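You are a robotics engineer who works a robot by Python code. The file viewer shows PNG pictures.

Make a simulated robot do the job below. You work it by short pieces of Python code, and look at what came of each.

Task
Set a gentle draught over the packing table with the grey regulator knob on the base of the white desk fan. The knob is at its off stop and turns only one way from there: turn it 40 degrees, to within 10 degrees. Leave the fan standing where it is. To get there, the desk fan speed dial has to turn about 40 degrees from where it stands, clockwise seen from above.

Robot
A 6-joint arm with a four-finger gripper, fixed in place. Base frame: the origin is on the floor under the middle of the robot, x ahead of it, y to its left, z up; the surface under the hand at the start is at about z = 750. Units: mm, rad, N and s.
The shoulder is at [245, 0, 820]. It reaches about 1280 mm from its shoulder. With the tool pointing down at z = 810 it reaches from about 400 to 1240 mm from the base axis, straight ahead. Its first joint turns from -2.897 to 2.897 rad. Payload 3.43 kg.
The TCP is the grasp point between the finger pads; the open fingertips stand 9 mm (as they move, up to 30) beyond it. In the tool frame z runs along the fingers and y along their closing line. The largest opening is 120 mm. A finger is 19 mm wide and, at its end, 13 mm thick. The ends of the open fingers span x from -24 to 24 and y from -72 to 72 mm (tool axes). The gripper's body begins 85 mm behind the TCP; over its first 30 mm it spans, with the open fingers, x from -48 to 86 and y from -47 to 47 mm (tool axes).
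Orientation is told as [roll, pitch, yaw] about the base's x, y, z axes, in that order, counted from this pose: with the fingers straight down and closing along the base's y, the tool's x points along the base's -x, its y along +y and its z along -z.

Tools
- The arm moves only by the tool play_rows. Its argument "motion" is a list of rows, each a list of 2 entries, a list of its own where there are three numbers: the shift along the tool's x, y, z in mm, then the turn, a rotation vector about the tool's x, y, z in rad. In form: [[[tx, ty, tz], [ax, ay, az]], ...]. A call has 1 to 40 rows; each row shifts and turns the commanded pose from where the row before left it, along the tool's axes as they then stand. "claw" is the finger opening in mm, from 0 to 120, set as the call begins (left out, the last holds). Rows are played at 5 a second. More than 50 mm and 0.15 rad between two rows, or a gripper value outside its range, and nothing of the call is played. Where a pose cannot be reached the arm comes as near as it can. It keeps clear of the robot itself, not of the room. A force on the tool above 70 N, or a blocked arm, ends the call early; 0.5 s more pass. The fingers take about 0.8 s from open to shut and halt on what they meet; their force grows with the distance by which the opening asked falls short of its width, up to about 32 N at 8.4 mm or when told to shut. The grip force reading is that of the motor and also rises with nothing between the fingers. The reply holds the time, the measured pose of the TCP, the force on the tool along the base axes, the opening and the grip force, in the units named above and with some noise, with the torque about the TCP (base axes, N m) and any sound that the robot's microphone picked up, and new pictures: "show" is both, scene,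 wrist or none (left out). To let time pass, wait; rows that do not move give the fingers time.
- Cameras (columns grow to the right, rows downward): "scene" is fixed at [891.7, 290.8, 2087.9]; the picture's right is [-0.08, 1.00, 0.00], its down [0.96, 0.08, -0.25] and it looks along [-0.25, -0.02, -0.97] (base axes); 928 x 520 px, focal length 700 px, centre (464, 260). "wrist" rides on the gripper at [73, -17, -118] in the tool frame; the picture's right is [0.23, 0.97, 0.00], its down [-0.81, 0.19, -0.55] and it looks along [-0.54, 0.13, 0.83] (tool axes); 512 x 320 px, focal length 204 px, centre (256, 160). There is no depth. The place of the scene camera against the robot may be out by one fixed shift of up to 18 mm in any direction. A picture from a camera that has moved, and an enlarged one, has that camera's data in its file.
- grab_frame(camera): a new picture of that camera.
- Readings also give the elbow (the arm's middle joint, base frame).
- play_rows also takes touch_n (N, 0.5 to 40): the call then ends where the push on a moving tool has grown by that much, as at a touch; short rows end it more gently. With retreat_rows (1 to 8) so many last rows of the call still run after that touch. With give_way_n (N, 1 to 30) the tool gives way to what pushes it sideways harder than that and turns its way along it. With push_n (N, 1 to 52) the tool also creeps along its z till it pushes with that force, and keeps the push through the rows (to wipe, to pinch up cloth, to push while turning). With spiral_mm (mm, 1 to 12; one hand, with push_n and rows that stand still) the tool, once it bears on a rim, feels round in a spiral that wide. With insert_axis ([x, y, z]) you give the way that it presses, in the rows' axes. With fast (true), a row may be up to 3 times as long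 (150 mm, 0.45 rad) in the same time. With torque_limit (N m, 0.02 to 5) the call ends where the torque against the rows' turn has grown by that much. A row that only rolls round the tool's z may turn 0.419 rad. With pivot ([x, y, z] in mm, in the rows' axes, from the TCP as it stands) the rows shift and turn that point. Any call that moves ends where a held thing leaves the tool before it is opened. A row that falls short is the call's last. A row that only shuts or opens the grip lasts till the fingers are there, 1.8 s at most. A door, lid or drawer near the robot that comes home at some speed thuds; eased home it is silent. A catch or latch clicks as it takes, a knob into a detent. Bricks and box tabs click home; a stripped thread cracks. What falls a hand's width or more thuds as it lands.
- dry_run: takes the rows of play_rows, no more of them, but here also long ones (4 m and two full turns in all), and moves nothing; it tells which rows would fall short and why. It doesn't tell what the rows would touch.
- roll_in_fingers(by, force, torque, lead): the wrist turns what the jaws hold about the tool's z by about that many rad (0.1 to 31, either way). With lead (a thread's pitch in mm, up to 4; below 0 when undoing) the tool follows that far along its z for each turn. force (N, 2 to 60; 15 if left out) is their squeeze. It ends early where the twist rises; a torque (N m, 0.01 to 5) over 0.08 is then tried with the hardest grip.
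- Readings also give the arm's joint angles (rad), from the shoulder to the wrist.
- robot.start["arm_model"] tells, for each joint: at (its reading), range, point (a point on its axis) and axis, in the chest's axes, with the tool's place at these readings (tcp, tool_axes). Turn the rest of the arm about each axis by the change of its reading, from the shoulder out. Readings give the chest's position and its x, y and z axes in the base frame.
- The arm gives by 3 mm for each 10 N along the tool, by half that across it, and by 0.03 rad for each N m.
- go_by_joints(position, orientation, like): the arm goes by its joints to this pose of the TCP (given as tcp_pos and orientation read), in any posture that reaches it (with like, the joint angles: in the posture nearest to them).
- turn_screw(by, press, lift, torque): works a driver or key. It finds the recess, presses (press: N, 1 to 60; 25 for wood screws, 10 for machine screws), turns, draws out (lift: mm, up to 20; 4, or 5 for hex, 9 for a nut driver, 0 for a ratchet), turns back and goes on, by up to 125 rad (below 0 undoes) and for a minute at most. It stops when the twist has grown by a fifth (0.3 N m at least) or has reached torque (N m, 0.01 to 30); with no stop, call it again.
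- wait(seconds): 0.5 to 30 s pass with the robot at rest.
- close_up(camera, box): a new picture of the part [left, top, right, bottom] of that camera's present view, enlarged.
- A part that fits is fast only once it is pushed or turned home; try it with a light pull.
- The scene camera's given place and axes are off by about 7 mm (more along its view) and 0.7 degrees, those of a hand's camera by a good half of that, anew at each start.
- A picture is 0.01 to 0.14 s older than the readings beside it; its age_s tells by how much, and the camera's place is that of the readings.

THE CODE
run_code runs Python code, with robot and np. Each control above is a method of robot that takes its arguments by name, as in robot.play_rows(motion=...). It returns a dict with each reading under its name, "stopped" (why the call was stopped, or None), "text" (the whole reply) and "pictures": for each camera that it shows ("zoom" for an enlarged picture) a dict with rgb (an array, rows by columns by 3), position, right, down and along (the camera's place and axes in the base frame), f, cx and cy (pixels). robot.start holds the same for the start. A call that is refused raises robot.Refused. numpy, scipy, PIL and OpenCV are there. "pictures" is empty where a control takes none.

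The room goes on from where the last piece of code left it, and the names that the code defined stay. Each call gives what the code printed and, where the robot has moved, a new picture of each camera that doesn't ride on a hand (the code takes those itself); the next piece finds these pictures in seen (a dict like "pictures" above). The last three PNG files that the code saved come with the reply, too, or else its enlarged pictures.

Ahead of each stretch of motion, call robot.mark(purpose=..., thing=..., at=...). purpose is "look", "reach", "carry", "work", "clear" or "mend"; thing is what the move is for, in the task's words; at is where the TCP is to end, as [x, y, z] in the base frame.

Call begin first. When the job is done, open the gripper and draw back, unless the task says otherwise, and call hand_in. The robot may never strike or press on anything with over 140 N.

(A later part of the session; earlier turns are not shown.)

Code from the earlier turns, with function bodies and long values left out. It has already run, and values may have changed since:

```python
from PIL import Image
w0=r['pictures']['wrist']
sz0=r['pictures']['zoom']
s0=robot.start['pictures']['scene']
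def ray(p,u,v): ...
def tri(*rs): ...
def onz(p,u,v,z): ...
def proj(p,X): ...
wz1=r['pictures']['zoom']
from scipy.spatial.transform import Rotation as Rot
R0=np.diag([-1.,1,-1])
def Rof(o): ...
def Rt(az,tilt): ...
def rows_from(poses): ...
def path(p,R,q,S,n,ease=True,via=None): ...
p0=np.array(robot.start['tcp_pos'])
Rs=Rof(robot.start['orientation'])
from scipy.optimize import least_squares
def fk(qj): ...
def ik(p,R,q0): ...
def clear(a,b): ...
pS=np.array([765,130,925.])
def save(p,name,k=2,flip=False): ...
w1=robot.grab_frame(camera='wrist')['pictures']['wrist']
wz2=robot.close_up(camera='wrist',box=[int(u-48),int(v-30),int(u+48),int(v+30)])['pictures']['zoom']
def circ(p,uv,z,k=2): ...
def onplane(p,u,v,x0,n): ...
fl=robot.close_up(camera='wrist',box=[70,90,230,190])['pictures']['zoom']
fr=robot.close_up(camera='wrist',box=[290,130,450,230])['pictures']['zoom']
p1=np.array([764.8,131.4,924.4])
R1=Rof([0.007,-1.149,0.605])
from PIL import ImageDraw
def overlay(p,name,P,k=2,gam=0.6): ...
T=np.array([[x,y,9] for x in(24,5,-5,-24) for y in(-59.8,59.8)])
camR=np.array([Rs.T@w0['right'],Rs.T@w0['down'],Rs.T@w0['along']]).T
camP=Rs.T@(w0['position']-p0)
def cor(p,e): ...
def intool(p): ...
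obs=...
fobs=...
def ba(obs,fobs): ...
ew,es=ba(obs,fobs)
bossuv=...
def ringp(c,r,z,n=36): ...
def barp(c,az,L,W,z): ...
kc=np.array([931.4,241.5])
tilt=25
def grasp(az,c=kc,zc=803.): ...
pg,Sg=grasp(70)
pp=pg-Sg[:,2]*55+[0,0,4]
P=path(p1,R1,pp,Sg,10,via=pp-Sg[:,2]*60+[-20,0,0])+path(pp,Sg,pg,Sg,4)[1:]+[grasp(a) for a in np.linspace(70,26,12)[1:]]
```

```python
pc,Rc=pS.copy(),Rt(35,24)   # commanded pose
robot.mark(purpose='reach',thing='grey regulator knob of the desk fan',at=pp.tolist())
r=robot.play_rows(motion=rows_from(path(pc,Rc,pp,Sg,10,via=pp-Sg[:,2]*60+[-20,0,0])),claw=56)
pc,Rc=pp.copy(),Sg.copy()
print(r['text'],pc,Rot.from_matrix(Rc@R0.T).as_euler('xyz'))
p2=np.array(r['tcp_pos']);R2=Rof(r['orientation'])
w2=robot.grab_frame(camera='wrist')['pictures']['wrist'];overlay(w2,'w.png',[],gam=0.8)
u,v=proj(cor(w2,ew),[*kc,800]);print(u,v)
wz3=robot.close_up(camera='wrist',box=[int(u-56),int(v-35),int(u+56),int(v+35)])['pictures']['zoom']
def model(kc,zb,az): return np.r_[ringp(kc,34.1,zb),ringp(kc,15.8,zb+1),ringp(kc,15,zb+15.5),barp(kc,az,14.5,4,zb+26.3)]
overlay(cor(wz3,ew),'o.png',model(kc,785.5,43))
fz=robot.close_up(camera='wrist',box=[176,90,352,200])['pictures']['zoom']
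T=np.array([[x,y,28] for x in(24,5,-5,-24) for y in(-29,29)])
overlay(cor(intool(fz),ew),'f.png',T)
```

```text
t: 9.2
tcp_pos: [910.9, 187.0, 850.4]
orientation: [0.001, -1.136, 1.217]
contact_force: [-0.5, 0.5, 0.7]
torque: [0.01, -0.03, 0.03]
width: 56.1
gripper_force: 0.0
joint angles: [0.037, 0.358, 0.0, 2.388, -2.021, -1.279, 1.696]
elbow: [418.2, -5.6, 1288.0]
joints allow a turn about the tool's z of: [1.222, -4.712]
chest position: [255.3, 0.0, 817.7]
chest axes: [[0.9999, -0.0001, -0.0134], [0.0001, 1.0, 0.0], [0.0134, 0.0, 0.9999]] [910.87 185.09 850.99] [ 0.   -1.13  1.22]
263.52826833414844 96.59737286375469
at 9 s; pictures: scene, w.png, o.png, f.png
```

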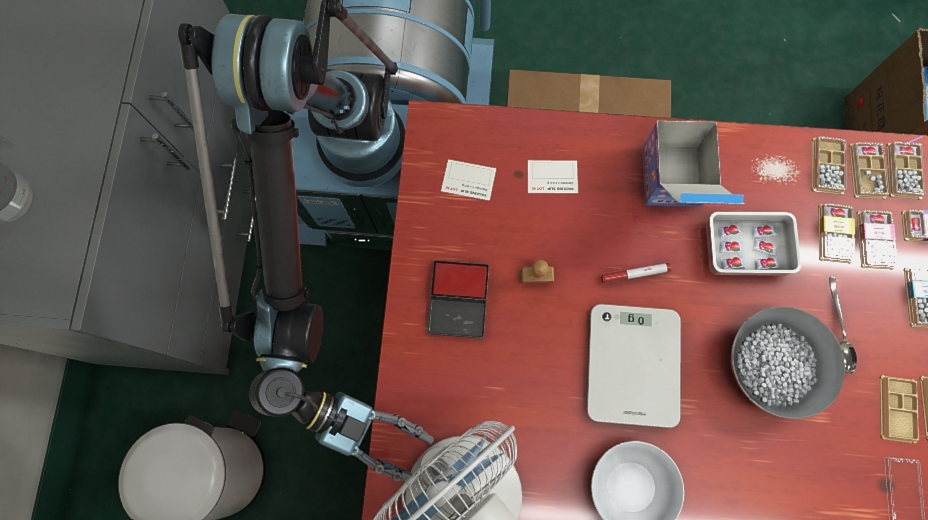

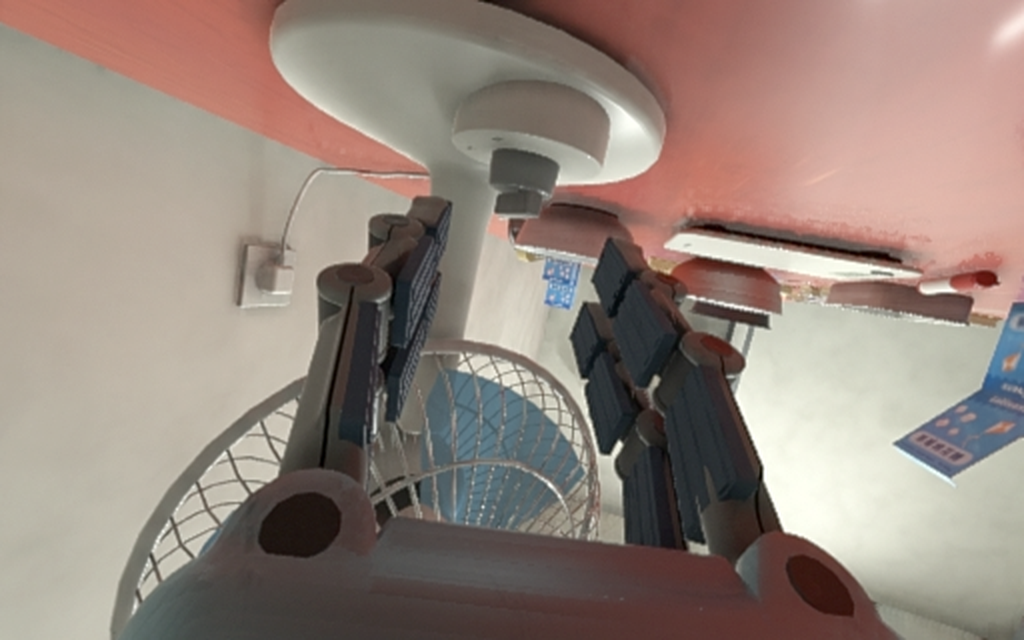

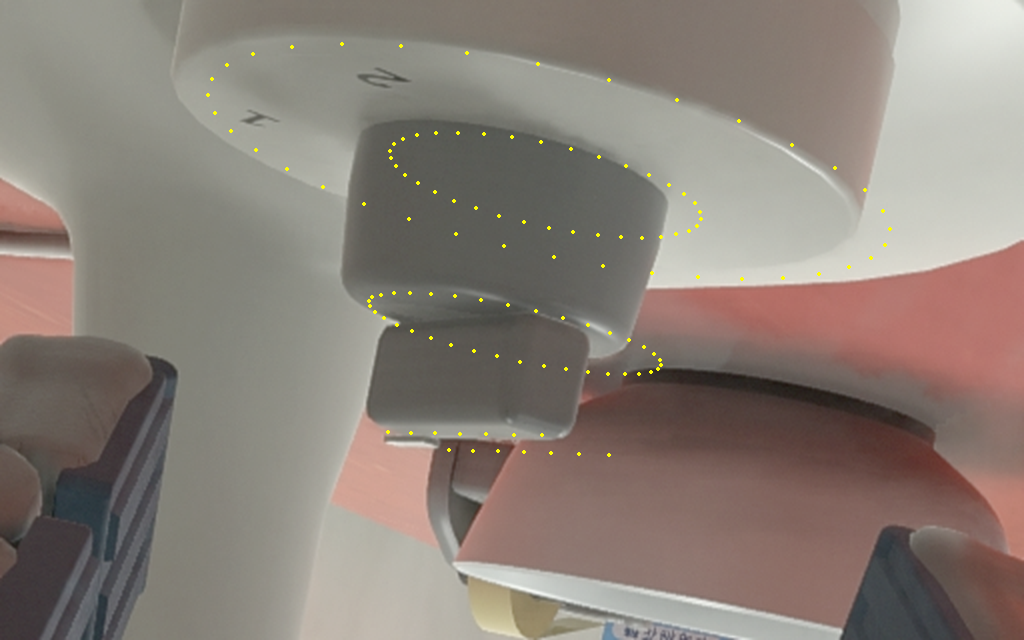

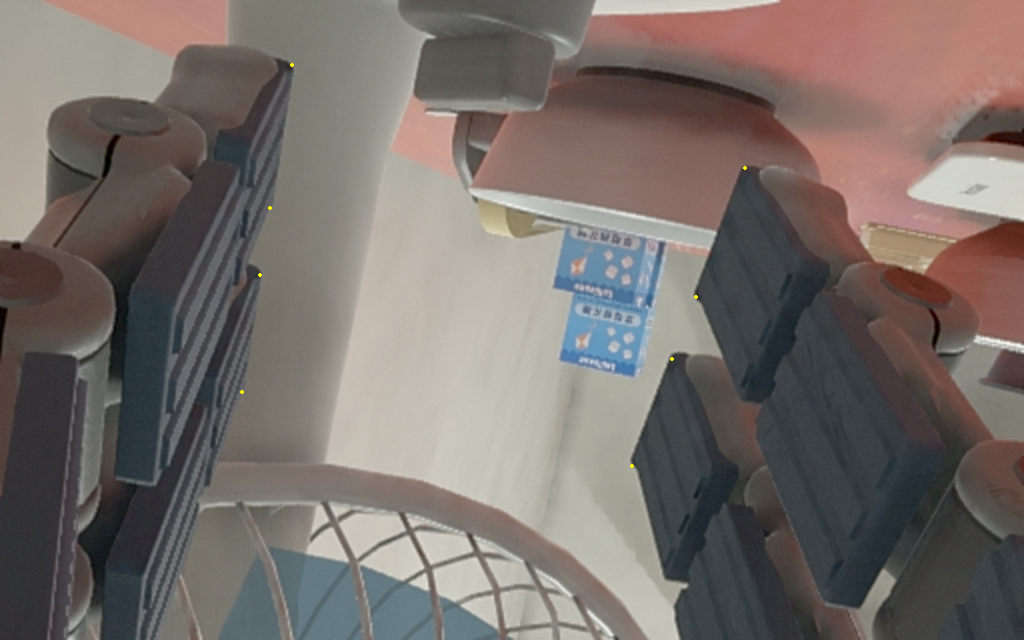

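```python
def toolpose(p):
    C=np.array([p['right'],p['down'],p['along']]).T
    R=C@camR.T;return p['position']-R@np.array([72.6,-17.3,-117.8]),R
for p in (w2,wz3,fz,robot.grab_frame(camera='wrist')['pictures']['wrist']):
    a,b=toolpose(p);print(a,Rot.from_matrix(b@R0.T).as_euler('xyz')*1000)
boss3=[(171,75),(190,45),(250,34),(340,35),(450,44),(560,64),(660,93),(750,129),(820,168),(856,205),(855,228),(820,254),(750,268),(670,270),(330,192),(260,162),(200,120)]
def fitboss(views,x0):
    def f(x):
        res=[]
        for p,uv,w in views:
            Q=proj(cor(p,ew),ringp(x[:2],x[3],x[2],3600))*2
            for q_ in np.array(uv,float):
                i=np.argmin(((Q-q_)**2).sum(1));t=Q[(i+1)%3600]-Q[i-1];t/=np.linalg.norm(t)
                res.append(w*(t[0]*(q_-Q[i])[1]-t[1]*(q_-Q[i])[0]))
        return np.array(res)
    s=least_squares(f,x0,diff_step=1e-5);return s.x,np.sqrt(np.mean(s.fun**2))
xb,e=fitboss([(wz2,bossuv,0.5),(wz3,boss3,1)],[933,241,785,34.5]);print(xb,e)
overlay(cor(wz3,ew),'o.png',model(xb[:2],xb[2],43))
overlay(cor(wz2,ew),'o2.png',model(xb[:2],xb[2],43))
for n,a,b in [('2',(388,96),(384,78)),('1',(410,171),(258,119)),('mark',(521,378),(411,443))]:
    print(n,tri(ray(cor(wz2,ew),a[0]/2,a[1]/2),ray(cor(wz3,ew),b[0]/2,b[1]/2)))
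```

```text
[911.71 186.58 850.11] [   -1.87 -1133.82  1219.95]
[911.71 186.58 850.11] [   -1.87 -1133.82  1219.95]
[911.71 186.58 850.11] [   -1.87 -1133.82  1219.95]
[911.71 186.58 850.11] [   -1.87 -1133.82  1219.95]
[935.9  244.68 784.03  35.03] 2.014652166425632
2 (array([941.98, 218.47, 784.94]), [np.float64(0.11390978986982393), np.float64(0.11390978986960922)])
1 (array([960.94, 237.15, 784.85]), [np.float64(0.22434271600615918), np.float64(0.22434271600622974)])
mark (array([942.77, 251.49, 811.89]), [np.float64(0.2750774529620481), np.float64(0.27507745296185193)])
at 9 s; pictures: o.png, o2.png
```

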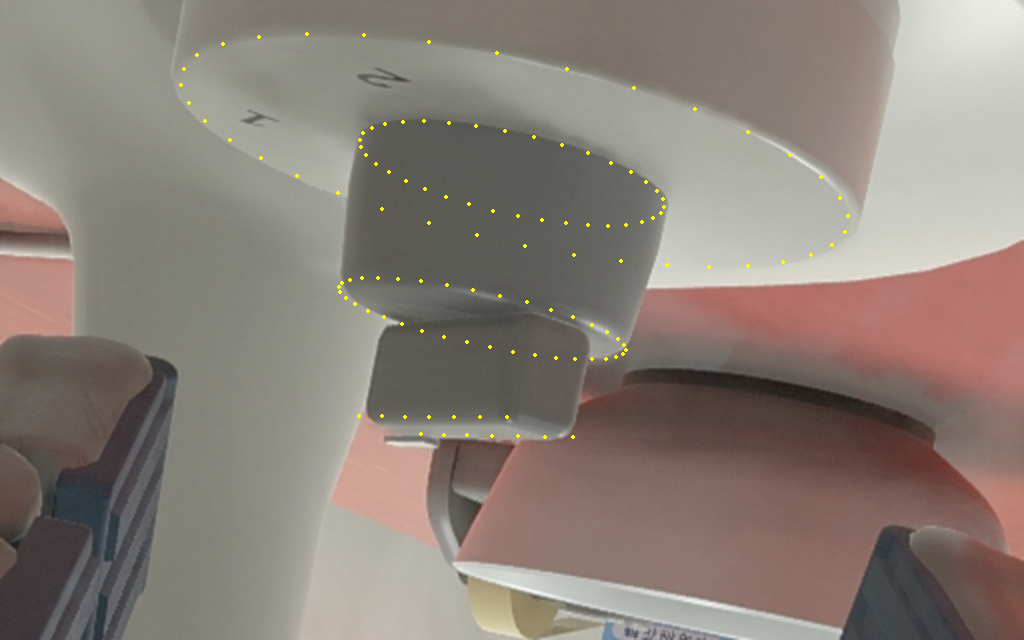

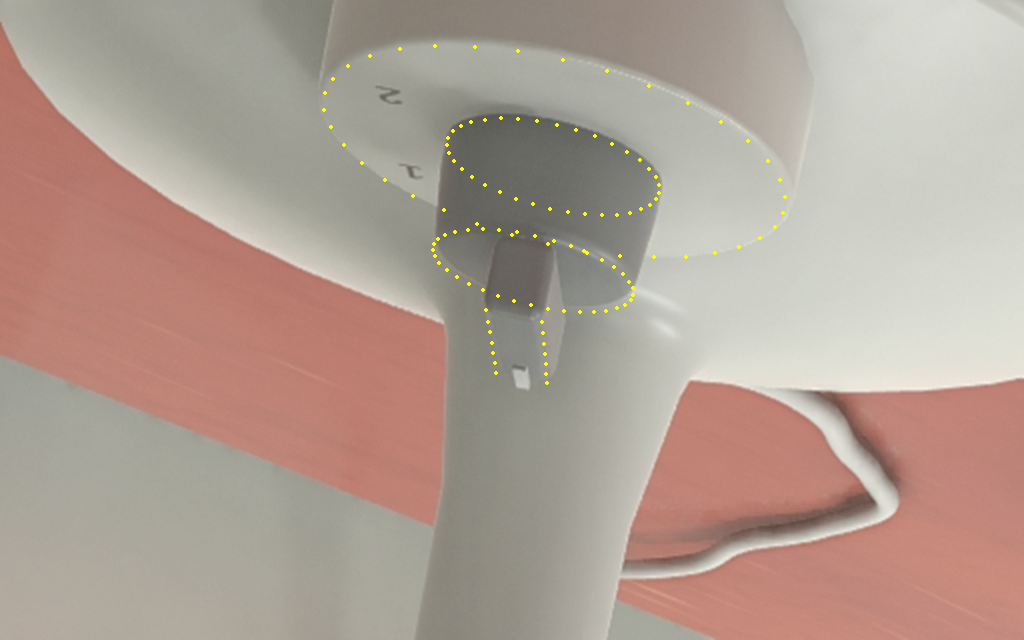

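```python
kc=np.array([935.6,244.4]);zb=784.4
pa,Ra=toolpose(w2);off=pa-pc
pg,Sg=grasp(70,kc,801.5)
robot.mark(purpose='reach',thing='grey regulator knob of the desk fan',at=pg.tolist())
r=robot.play_rows(motion=rows_from(path(pc,Rc,pg-off,Sg,5)),touch_n=4)
print(r['text'],r['stopped'],pg)
pc=pg-off
w3=robot.grab_frame(camera='wrist')['pictures']['wrist'];overlay(w3,'w.png',[],gam=0.8)
pa,Ra=toolpose(w3);print(pa,Ra.T@(np.r_[kc,796]-pa))
u,v=proj(cor(w3,ew),[*kc,800]);print(u,v)
box4=[int(u-64),int(v-40),int(u-64)+128,int(v-40)+80]
wz4=robot.close_up(camera='wrist',box=box4)['pictures']['zoom']
overlay(cor(wz4,ew),'o.png',model(kc,zb,43))
```

```text
t: 12.0
tcp_pos: [931.7, 234.2, 823.3]
orientation: [0.001, -1.137, 1.217]
contact_force: [-0.1, -0.4, 0.2]
torque: [0.02, -0.01, 0.0]
width: 56.1
gripper_force: 0.1
joint angles: [-0.045, 0.435, 0.0, 2.431, -2.033, -1.206, 1.735]
elbow: [456.4, 7.6, 1274.5]
joints allow a turn about the tool's z of: [1.222, -4.712]
chest position: [255.4, 0.0, 817.7]
chest axes: [[0.9999, -0.0001, -0.0134], [0.0001, 1.0, 0.0], [0.0134, 0.0, 0.9999]] None [932.12 234.83 822.25]
[933.04 234.28 822.87] [20.01  1.05 20.73]
265.42822800370527 125.12229929738714
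at 12 s; pictures: scene, w.png, o.png
```

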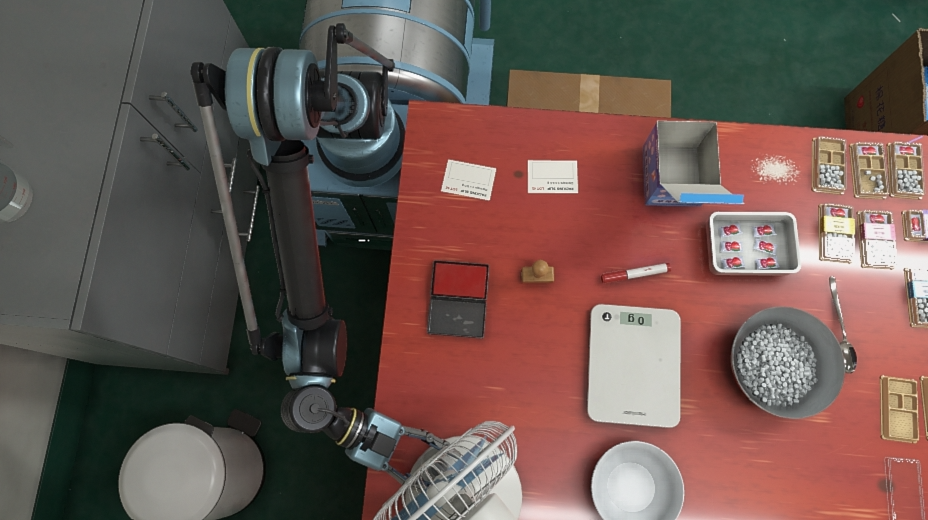

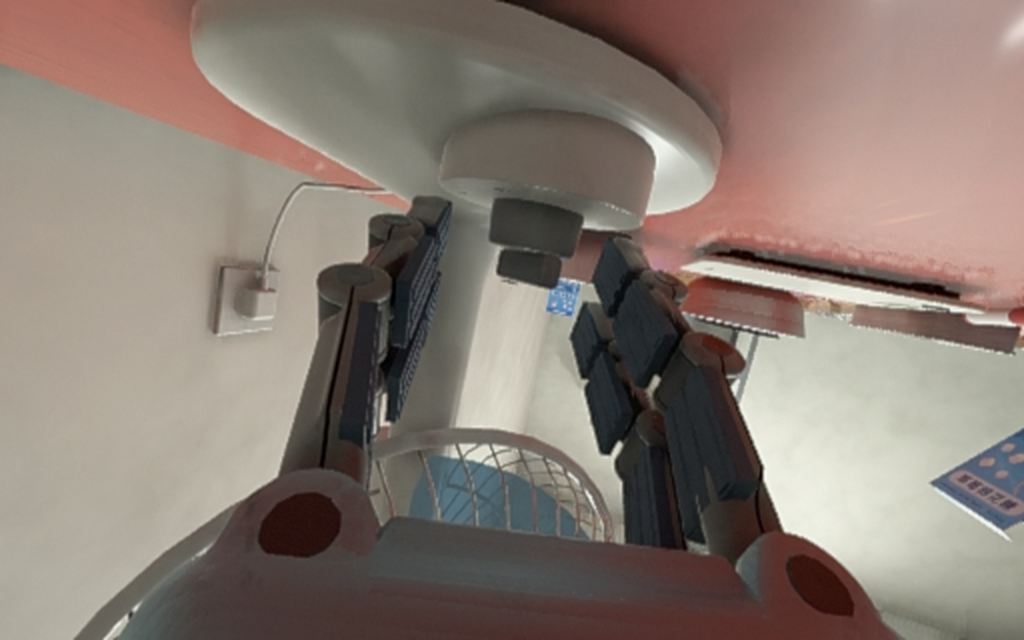

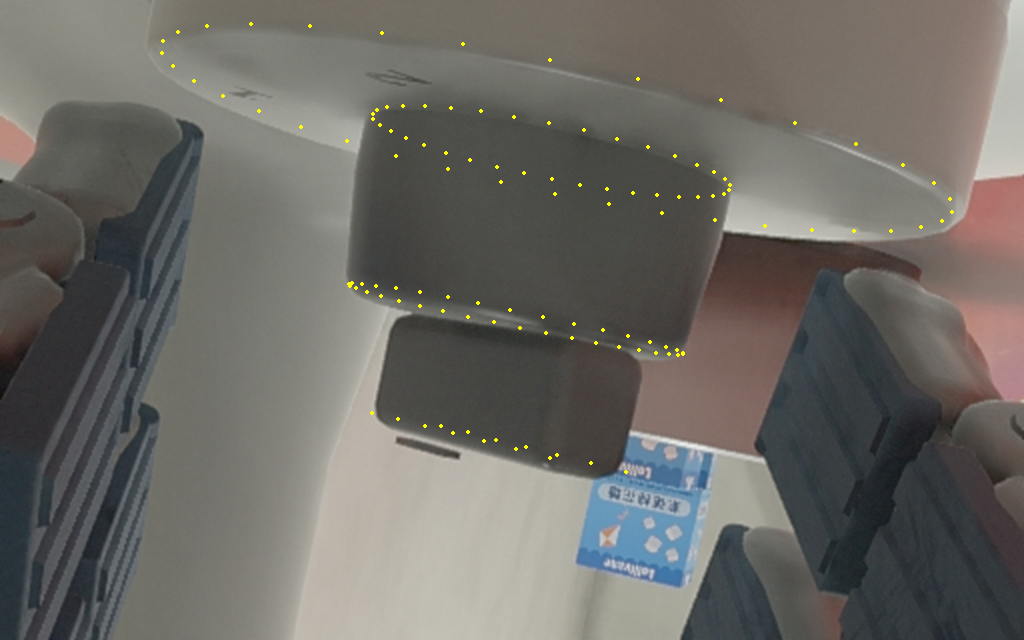

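```python
d=Rc@np.array([0,0.8,0])+[0,0,-0.3]
robot.mark(purpose='reach',thing='grey regulator knob of the desk fan',at=(pa+d).tolist())
r=robot.play_rows(motion=[[(Rc.T@d).tolist(),[0,0,0]]]+[[[0,0,0],[0,0,0]]]*3,claw=25)
pc=pc+d
print(r['text'],r['stopped'])
w4=robot.grab_frame(camera='wrist')['pictures']['wrist'];overlay(w4,'w.png',[],gam=0.8)
pa,Ra=toolpose(w4);print(pa,Ra.T@(np.r_[kc,796]-pa))
wz5=robot.close_up(camera='wrist',box=box4)['pictures']['zoom']
overlay(cor(wz5,ew),'o.png',model(kc,zb,43))
```

```text
t: 13.4
tcp_pos: [929.2, 234.4, 823.1]
orientation: [0.005, -1.137, 1.217]
contact_force: [-0.1, -0.4, -0.2]
mean force: [0.67, -0.09, 0.36]
torque: [0.0, -0.06, 0.02]
width: 30.8
gripper_force: 19.4
joint angles: [-0.045, 0.435, 0.0, 2.431, -2.033, -1.21, 1.733]
elbow: [456.4, 7.6, 1274.5]
joints allow a turn about the tool's z of: [1.222, -4.712]
chest position: [255.4, 0.0, 817.7]
chest axes: [[0.9999, -0.0001, -0.0135], [0.0001, 1.0, 0.0], [0.0135, 0.0, 0.9999]] None
[930.88 234.34 821.56] [18.46 -1.03 20.86]
at 13 s; pictures: scene, w.png, o.png
```

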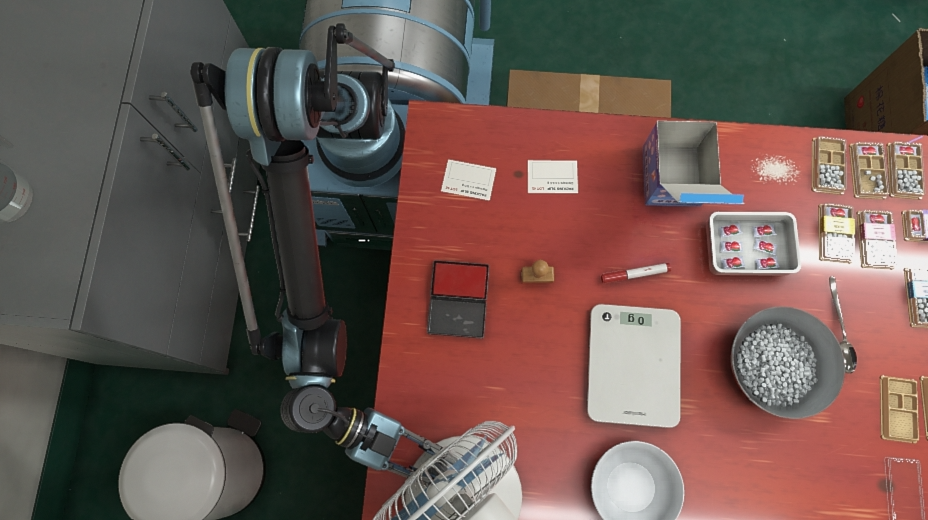

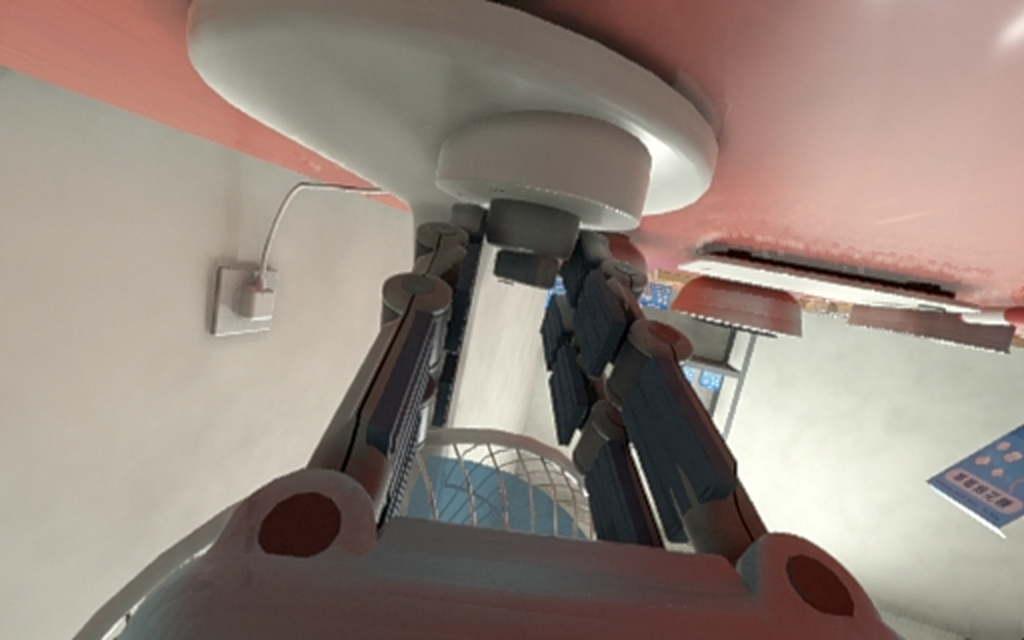

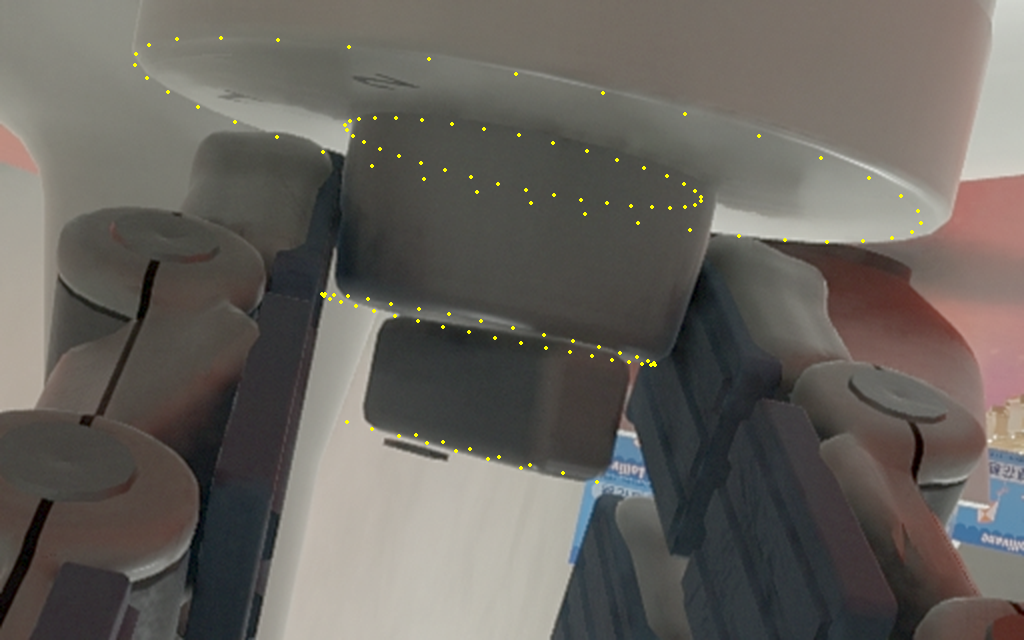

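```python
piv=np.array([19.5,0,20.8]);Kc=pc+Rc@piv
n=14;ang=-40.5
P=[]
for i in range(n+1):
    s=i/n;s=0.5*s+0.5*(3*s*s-2*s**3)
    Z=Rot.from_euler('z',np.radians(ang*s)).as_matrix();P.append((Kc+Z@(pc-Kc),Z@Rc))
rows=rows_from(P)
dr=robot.dry_run(motion=rows)['text'];print(dr)
if 'every row' in dr:
    robot.mark(purpose='work',thing='grey regulator knob of the desk fan',at=(P[-1][0]+off).tolist())
    r=robot.play_rows(motion=rows,torque_limit=0.5)
    print(r['text'],r['stopped'])
    pc,Rc=P[-1]
    w5=robot.grab_frame(camera='wrist')['pictures']['wrist'];overlay(w5,'w.png',[],gam=0.8)
    pa,Ra=toolpose(w5);print(pa,Ra.T@(np.r_[kc,796]-pa))
    wz6=robot.close_up(camera='wrist',box=box4)['pictures']['zoom']
    overlay(cor(wz6,ew),'o.png',model(kc,zb,3))
    sz1=robot.close_up(camera='scene',box=[400,425,500,495])['pictures']['zoom'];save(sz1,'sz.png',1)
```

```text
every row is in reach
t: 16.5
tcp_pos: [924.2, 238.5, 823.7]
orientation: [0.0, -1.133, 0.515]
contact_force: [-1.0, -2.0, 0.0]
torque: [0.03, 0.05, -0.05]
width: 30.8
gripper_force: 18.8
joint angles: [-0.267, 0.284, 0.0, 2.531, -2.655, -0.487, 2.595]
elbow: [379.0, 36.8, 1298.5]
joints allow a turn about the tool's z of: [0.349, -5.585]
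chest position: [255.4, 0.0, 817.7]
chest axes: [[0.9999, -0.0001, -0.0134], [0.0001, 1.0, 0.0], [0.0134, 0.0, 0.9999]] None
[925.18 239.06 822.61] [19.07 -0.46 21.94]
at 17 s; pictures: scene, w.png, o.png, sz.png
```

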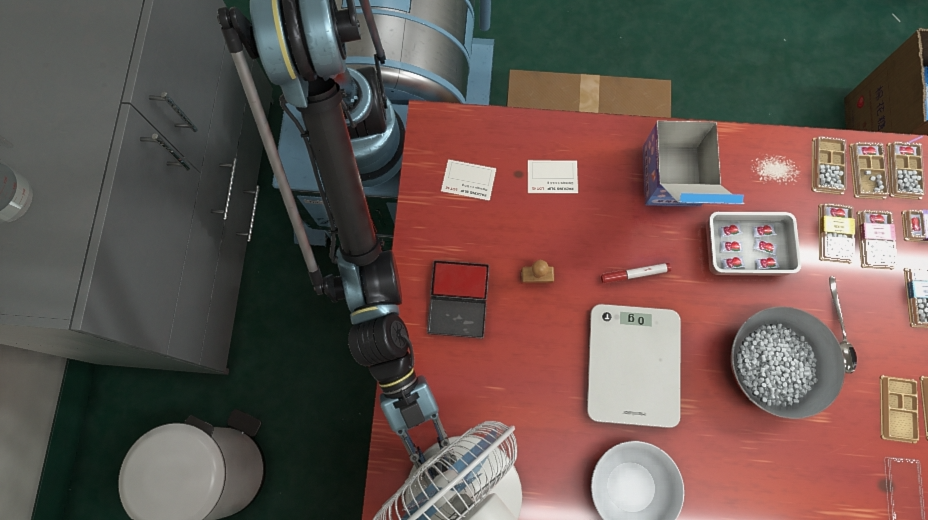

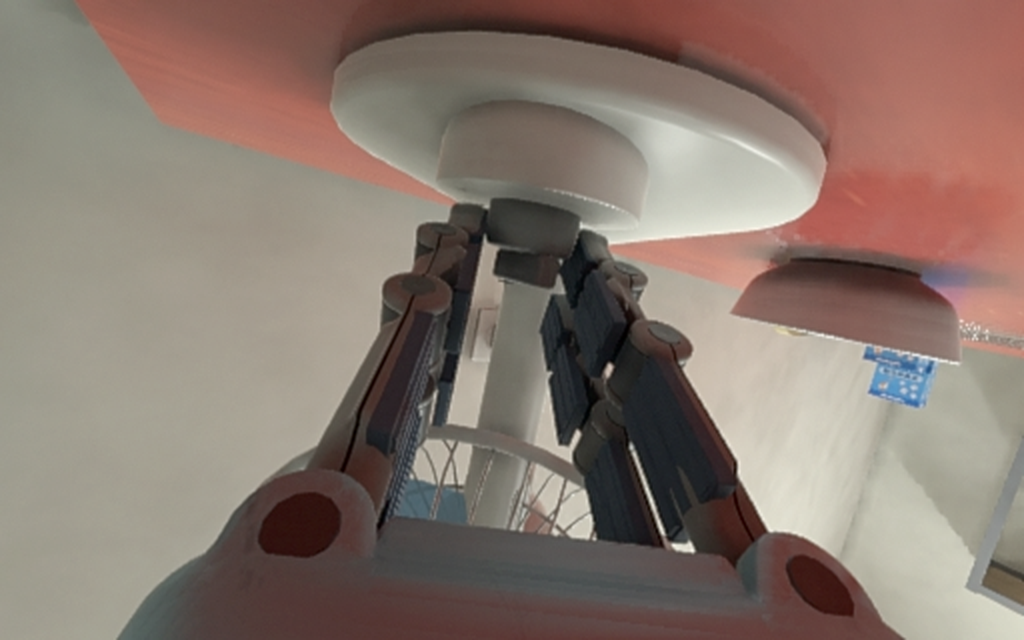

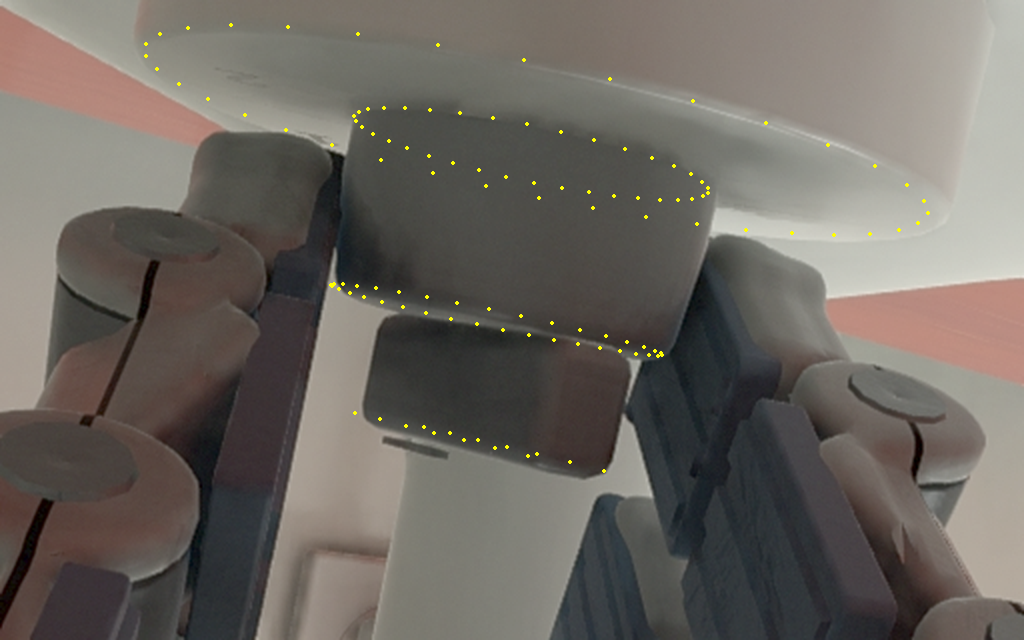

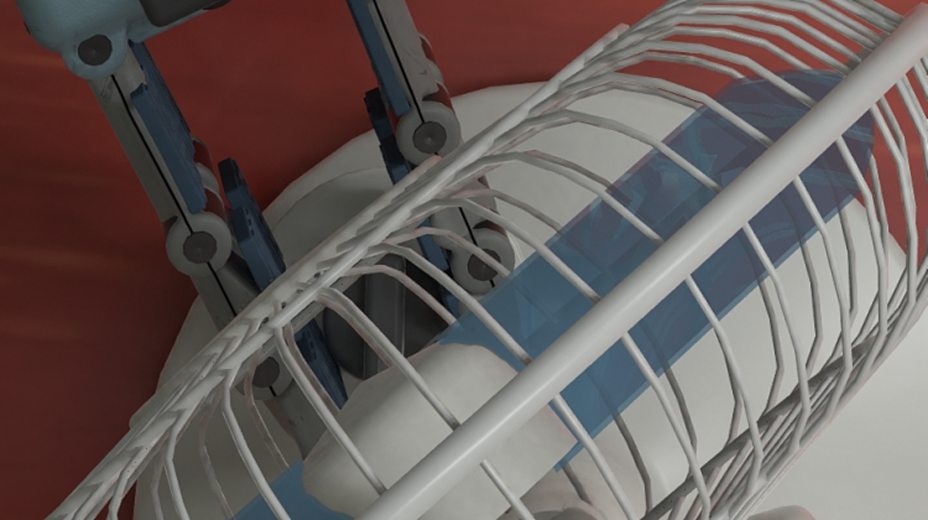

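```python
pe=pc-Rc[:,2]*160
rows=[[[0,0,0],[0,0,0]]]*2+rows_from(path(pc,Rc,pe,Rc,8))
dr=robot.dry_run(motion=rows)['text'];print(dr)
if 'every row' in dr:
    robot.mark(purpose='clear',thing='grey regulator knob of the desk fan',at=(pe+off).tolist())
    r=robot.play_rows(motion=rows,claw=70)
    print(r['text'],r['stopped']);pc=pe
    w6=robot.grab_frame(camera='wrist')['pictures']['wrist'];overlay(w6,'w.png',[],gam=0.8)
    u,v=proj(cor(w6,ew),[*kc,800])
    wz7=robot.close_up(camera='wrist',box=[int(u-48),int(v-30),int(u-48)+96,int(v-30)+60])['pictures']['zoom']
    overlay(cor(wz7,ew),'o.png',barp(kc,3,14.5,4,811.3))
    sz2=robot.close_up(camera='scene',box=[400,425,500,495])['pictures']['zoom'];overlay(sz2,'sz.png',[],1,0.75)
```

```text
every row is in reach
t: 22.1
tcp_pos: [796.6, 167.5, 890.0]
orientation: [0.002, -1.13, 0.514]
contact_force: [0.7, -0.1, -0.6]
torque: [-0.01, 0.05, -0.03]
width: 70.5
gripper_force: 0.0
joint angles: [-0.166, -0.117, 0.0, 2.356, -2.499, -0.545, 2.417]
elbow: [184.7, -8.0, 1312.0]
joints allow a turn about the tool's z of: [0.524, -5.411]
chest position: [255.3, 0.0, 817.8]
chest axes: [[0.9999, 0.0, -0.0133], [0.0, 1.0, 0.0], [0.0133, 0.0, 0.9999]] None
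at 23 s; pictures: scene, w.png, o.png, sz.png
```

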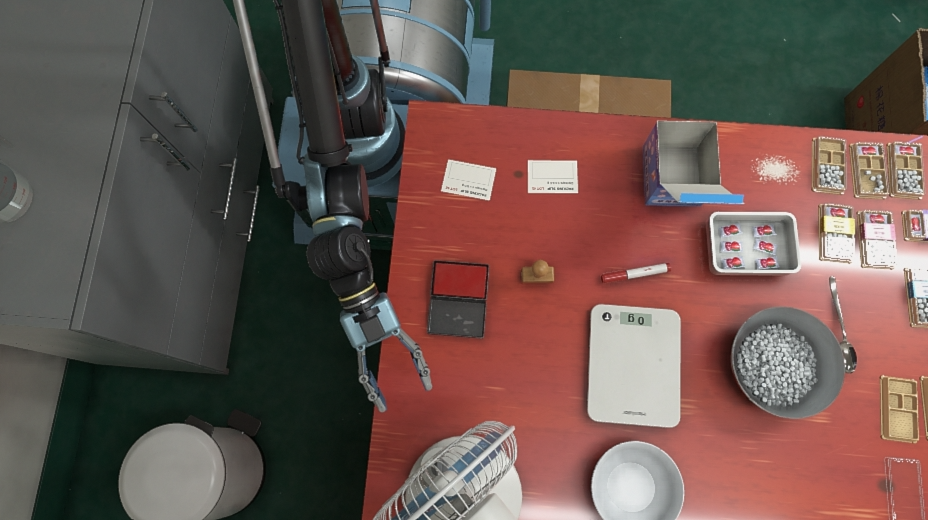

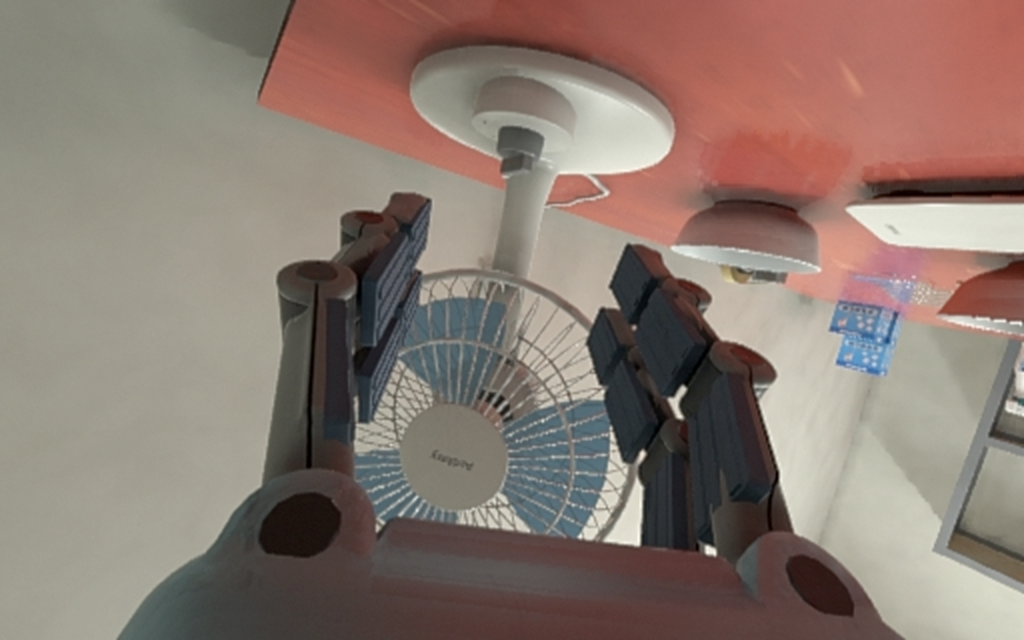

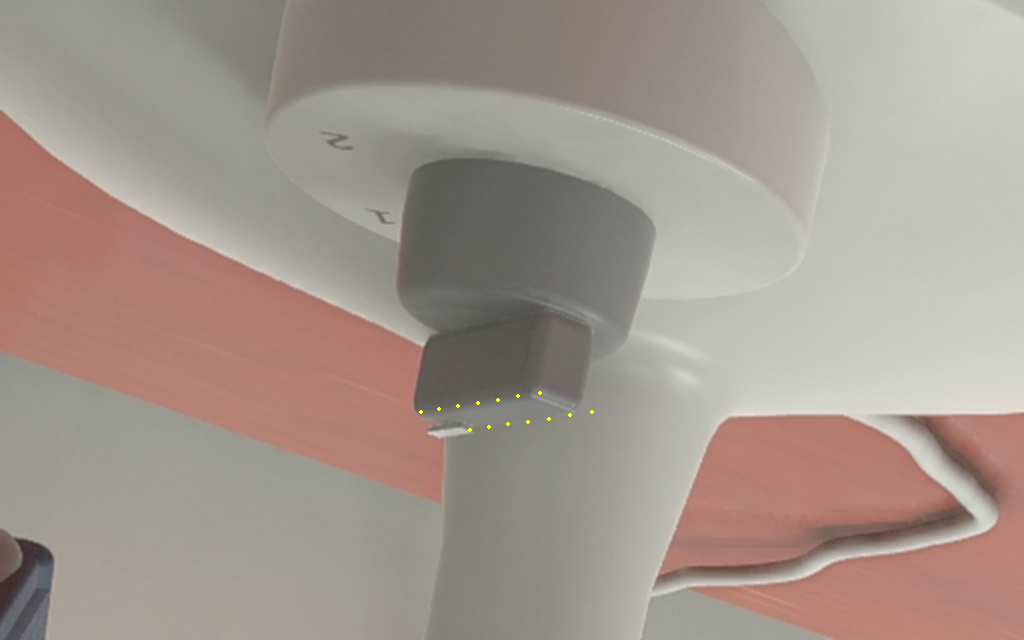

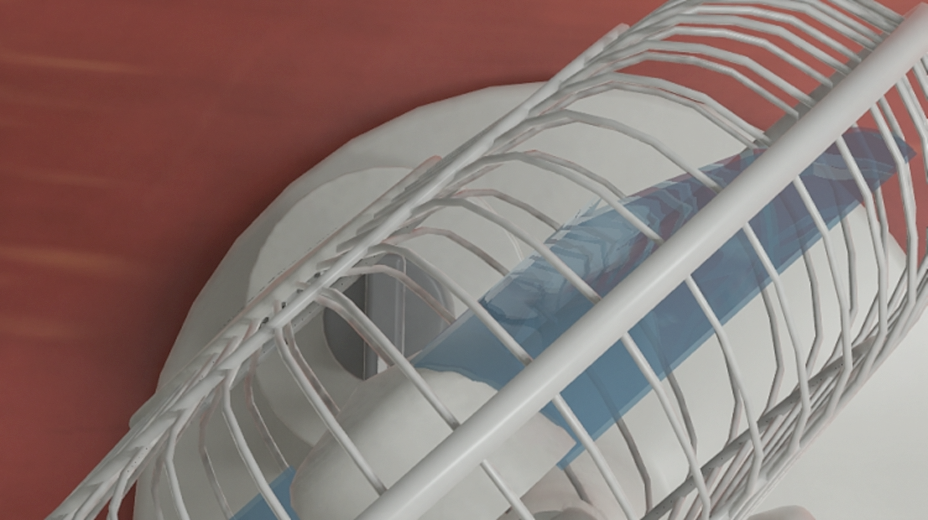

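Request:
hand_in()

```text
Handed in.
```

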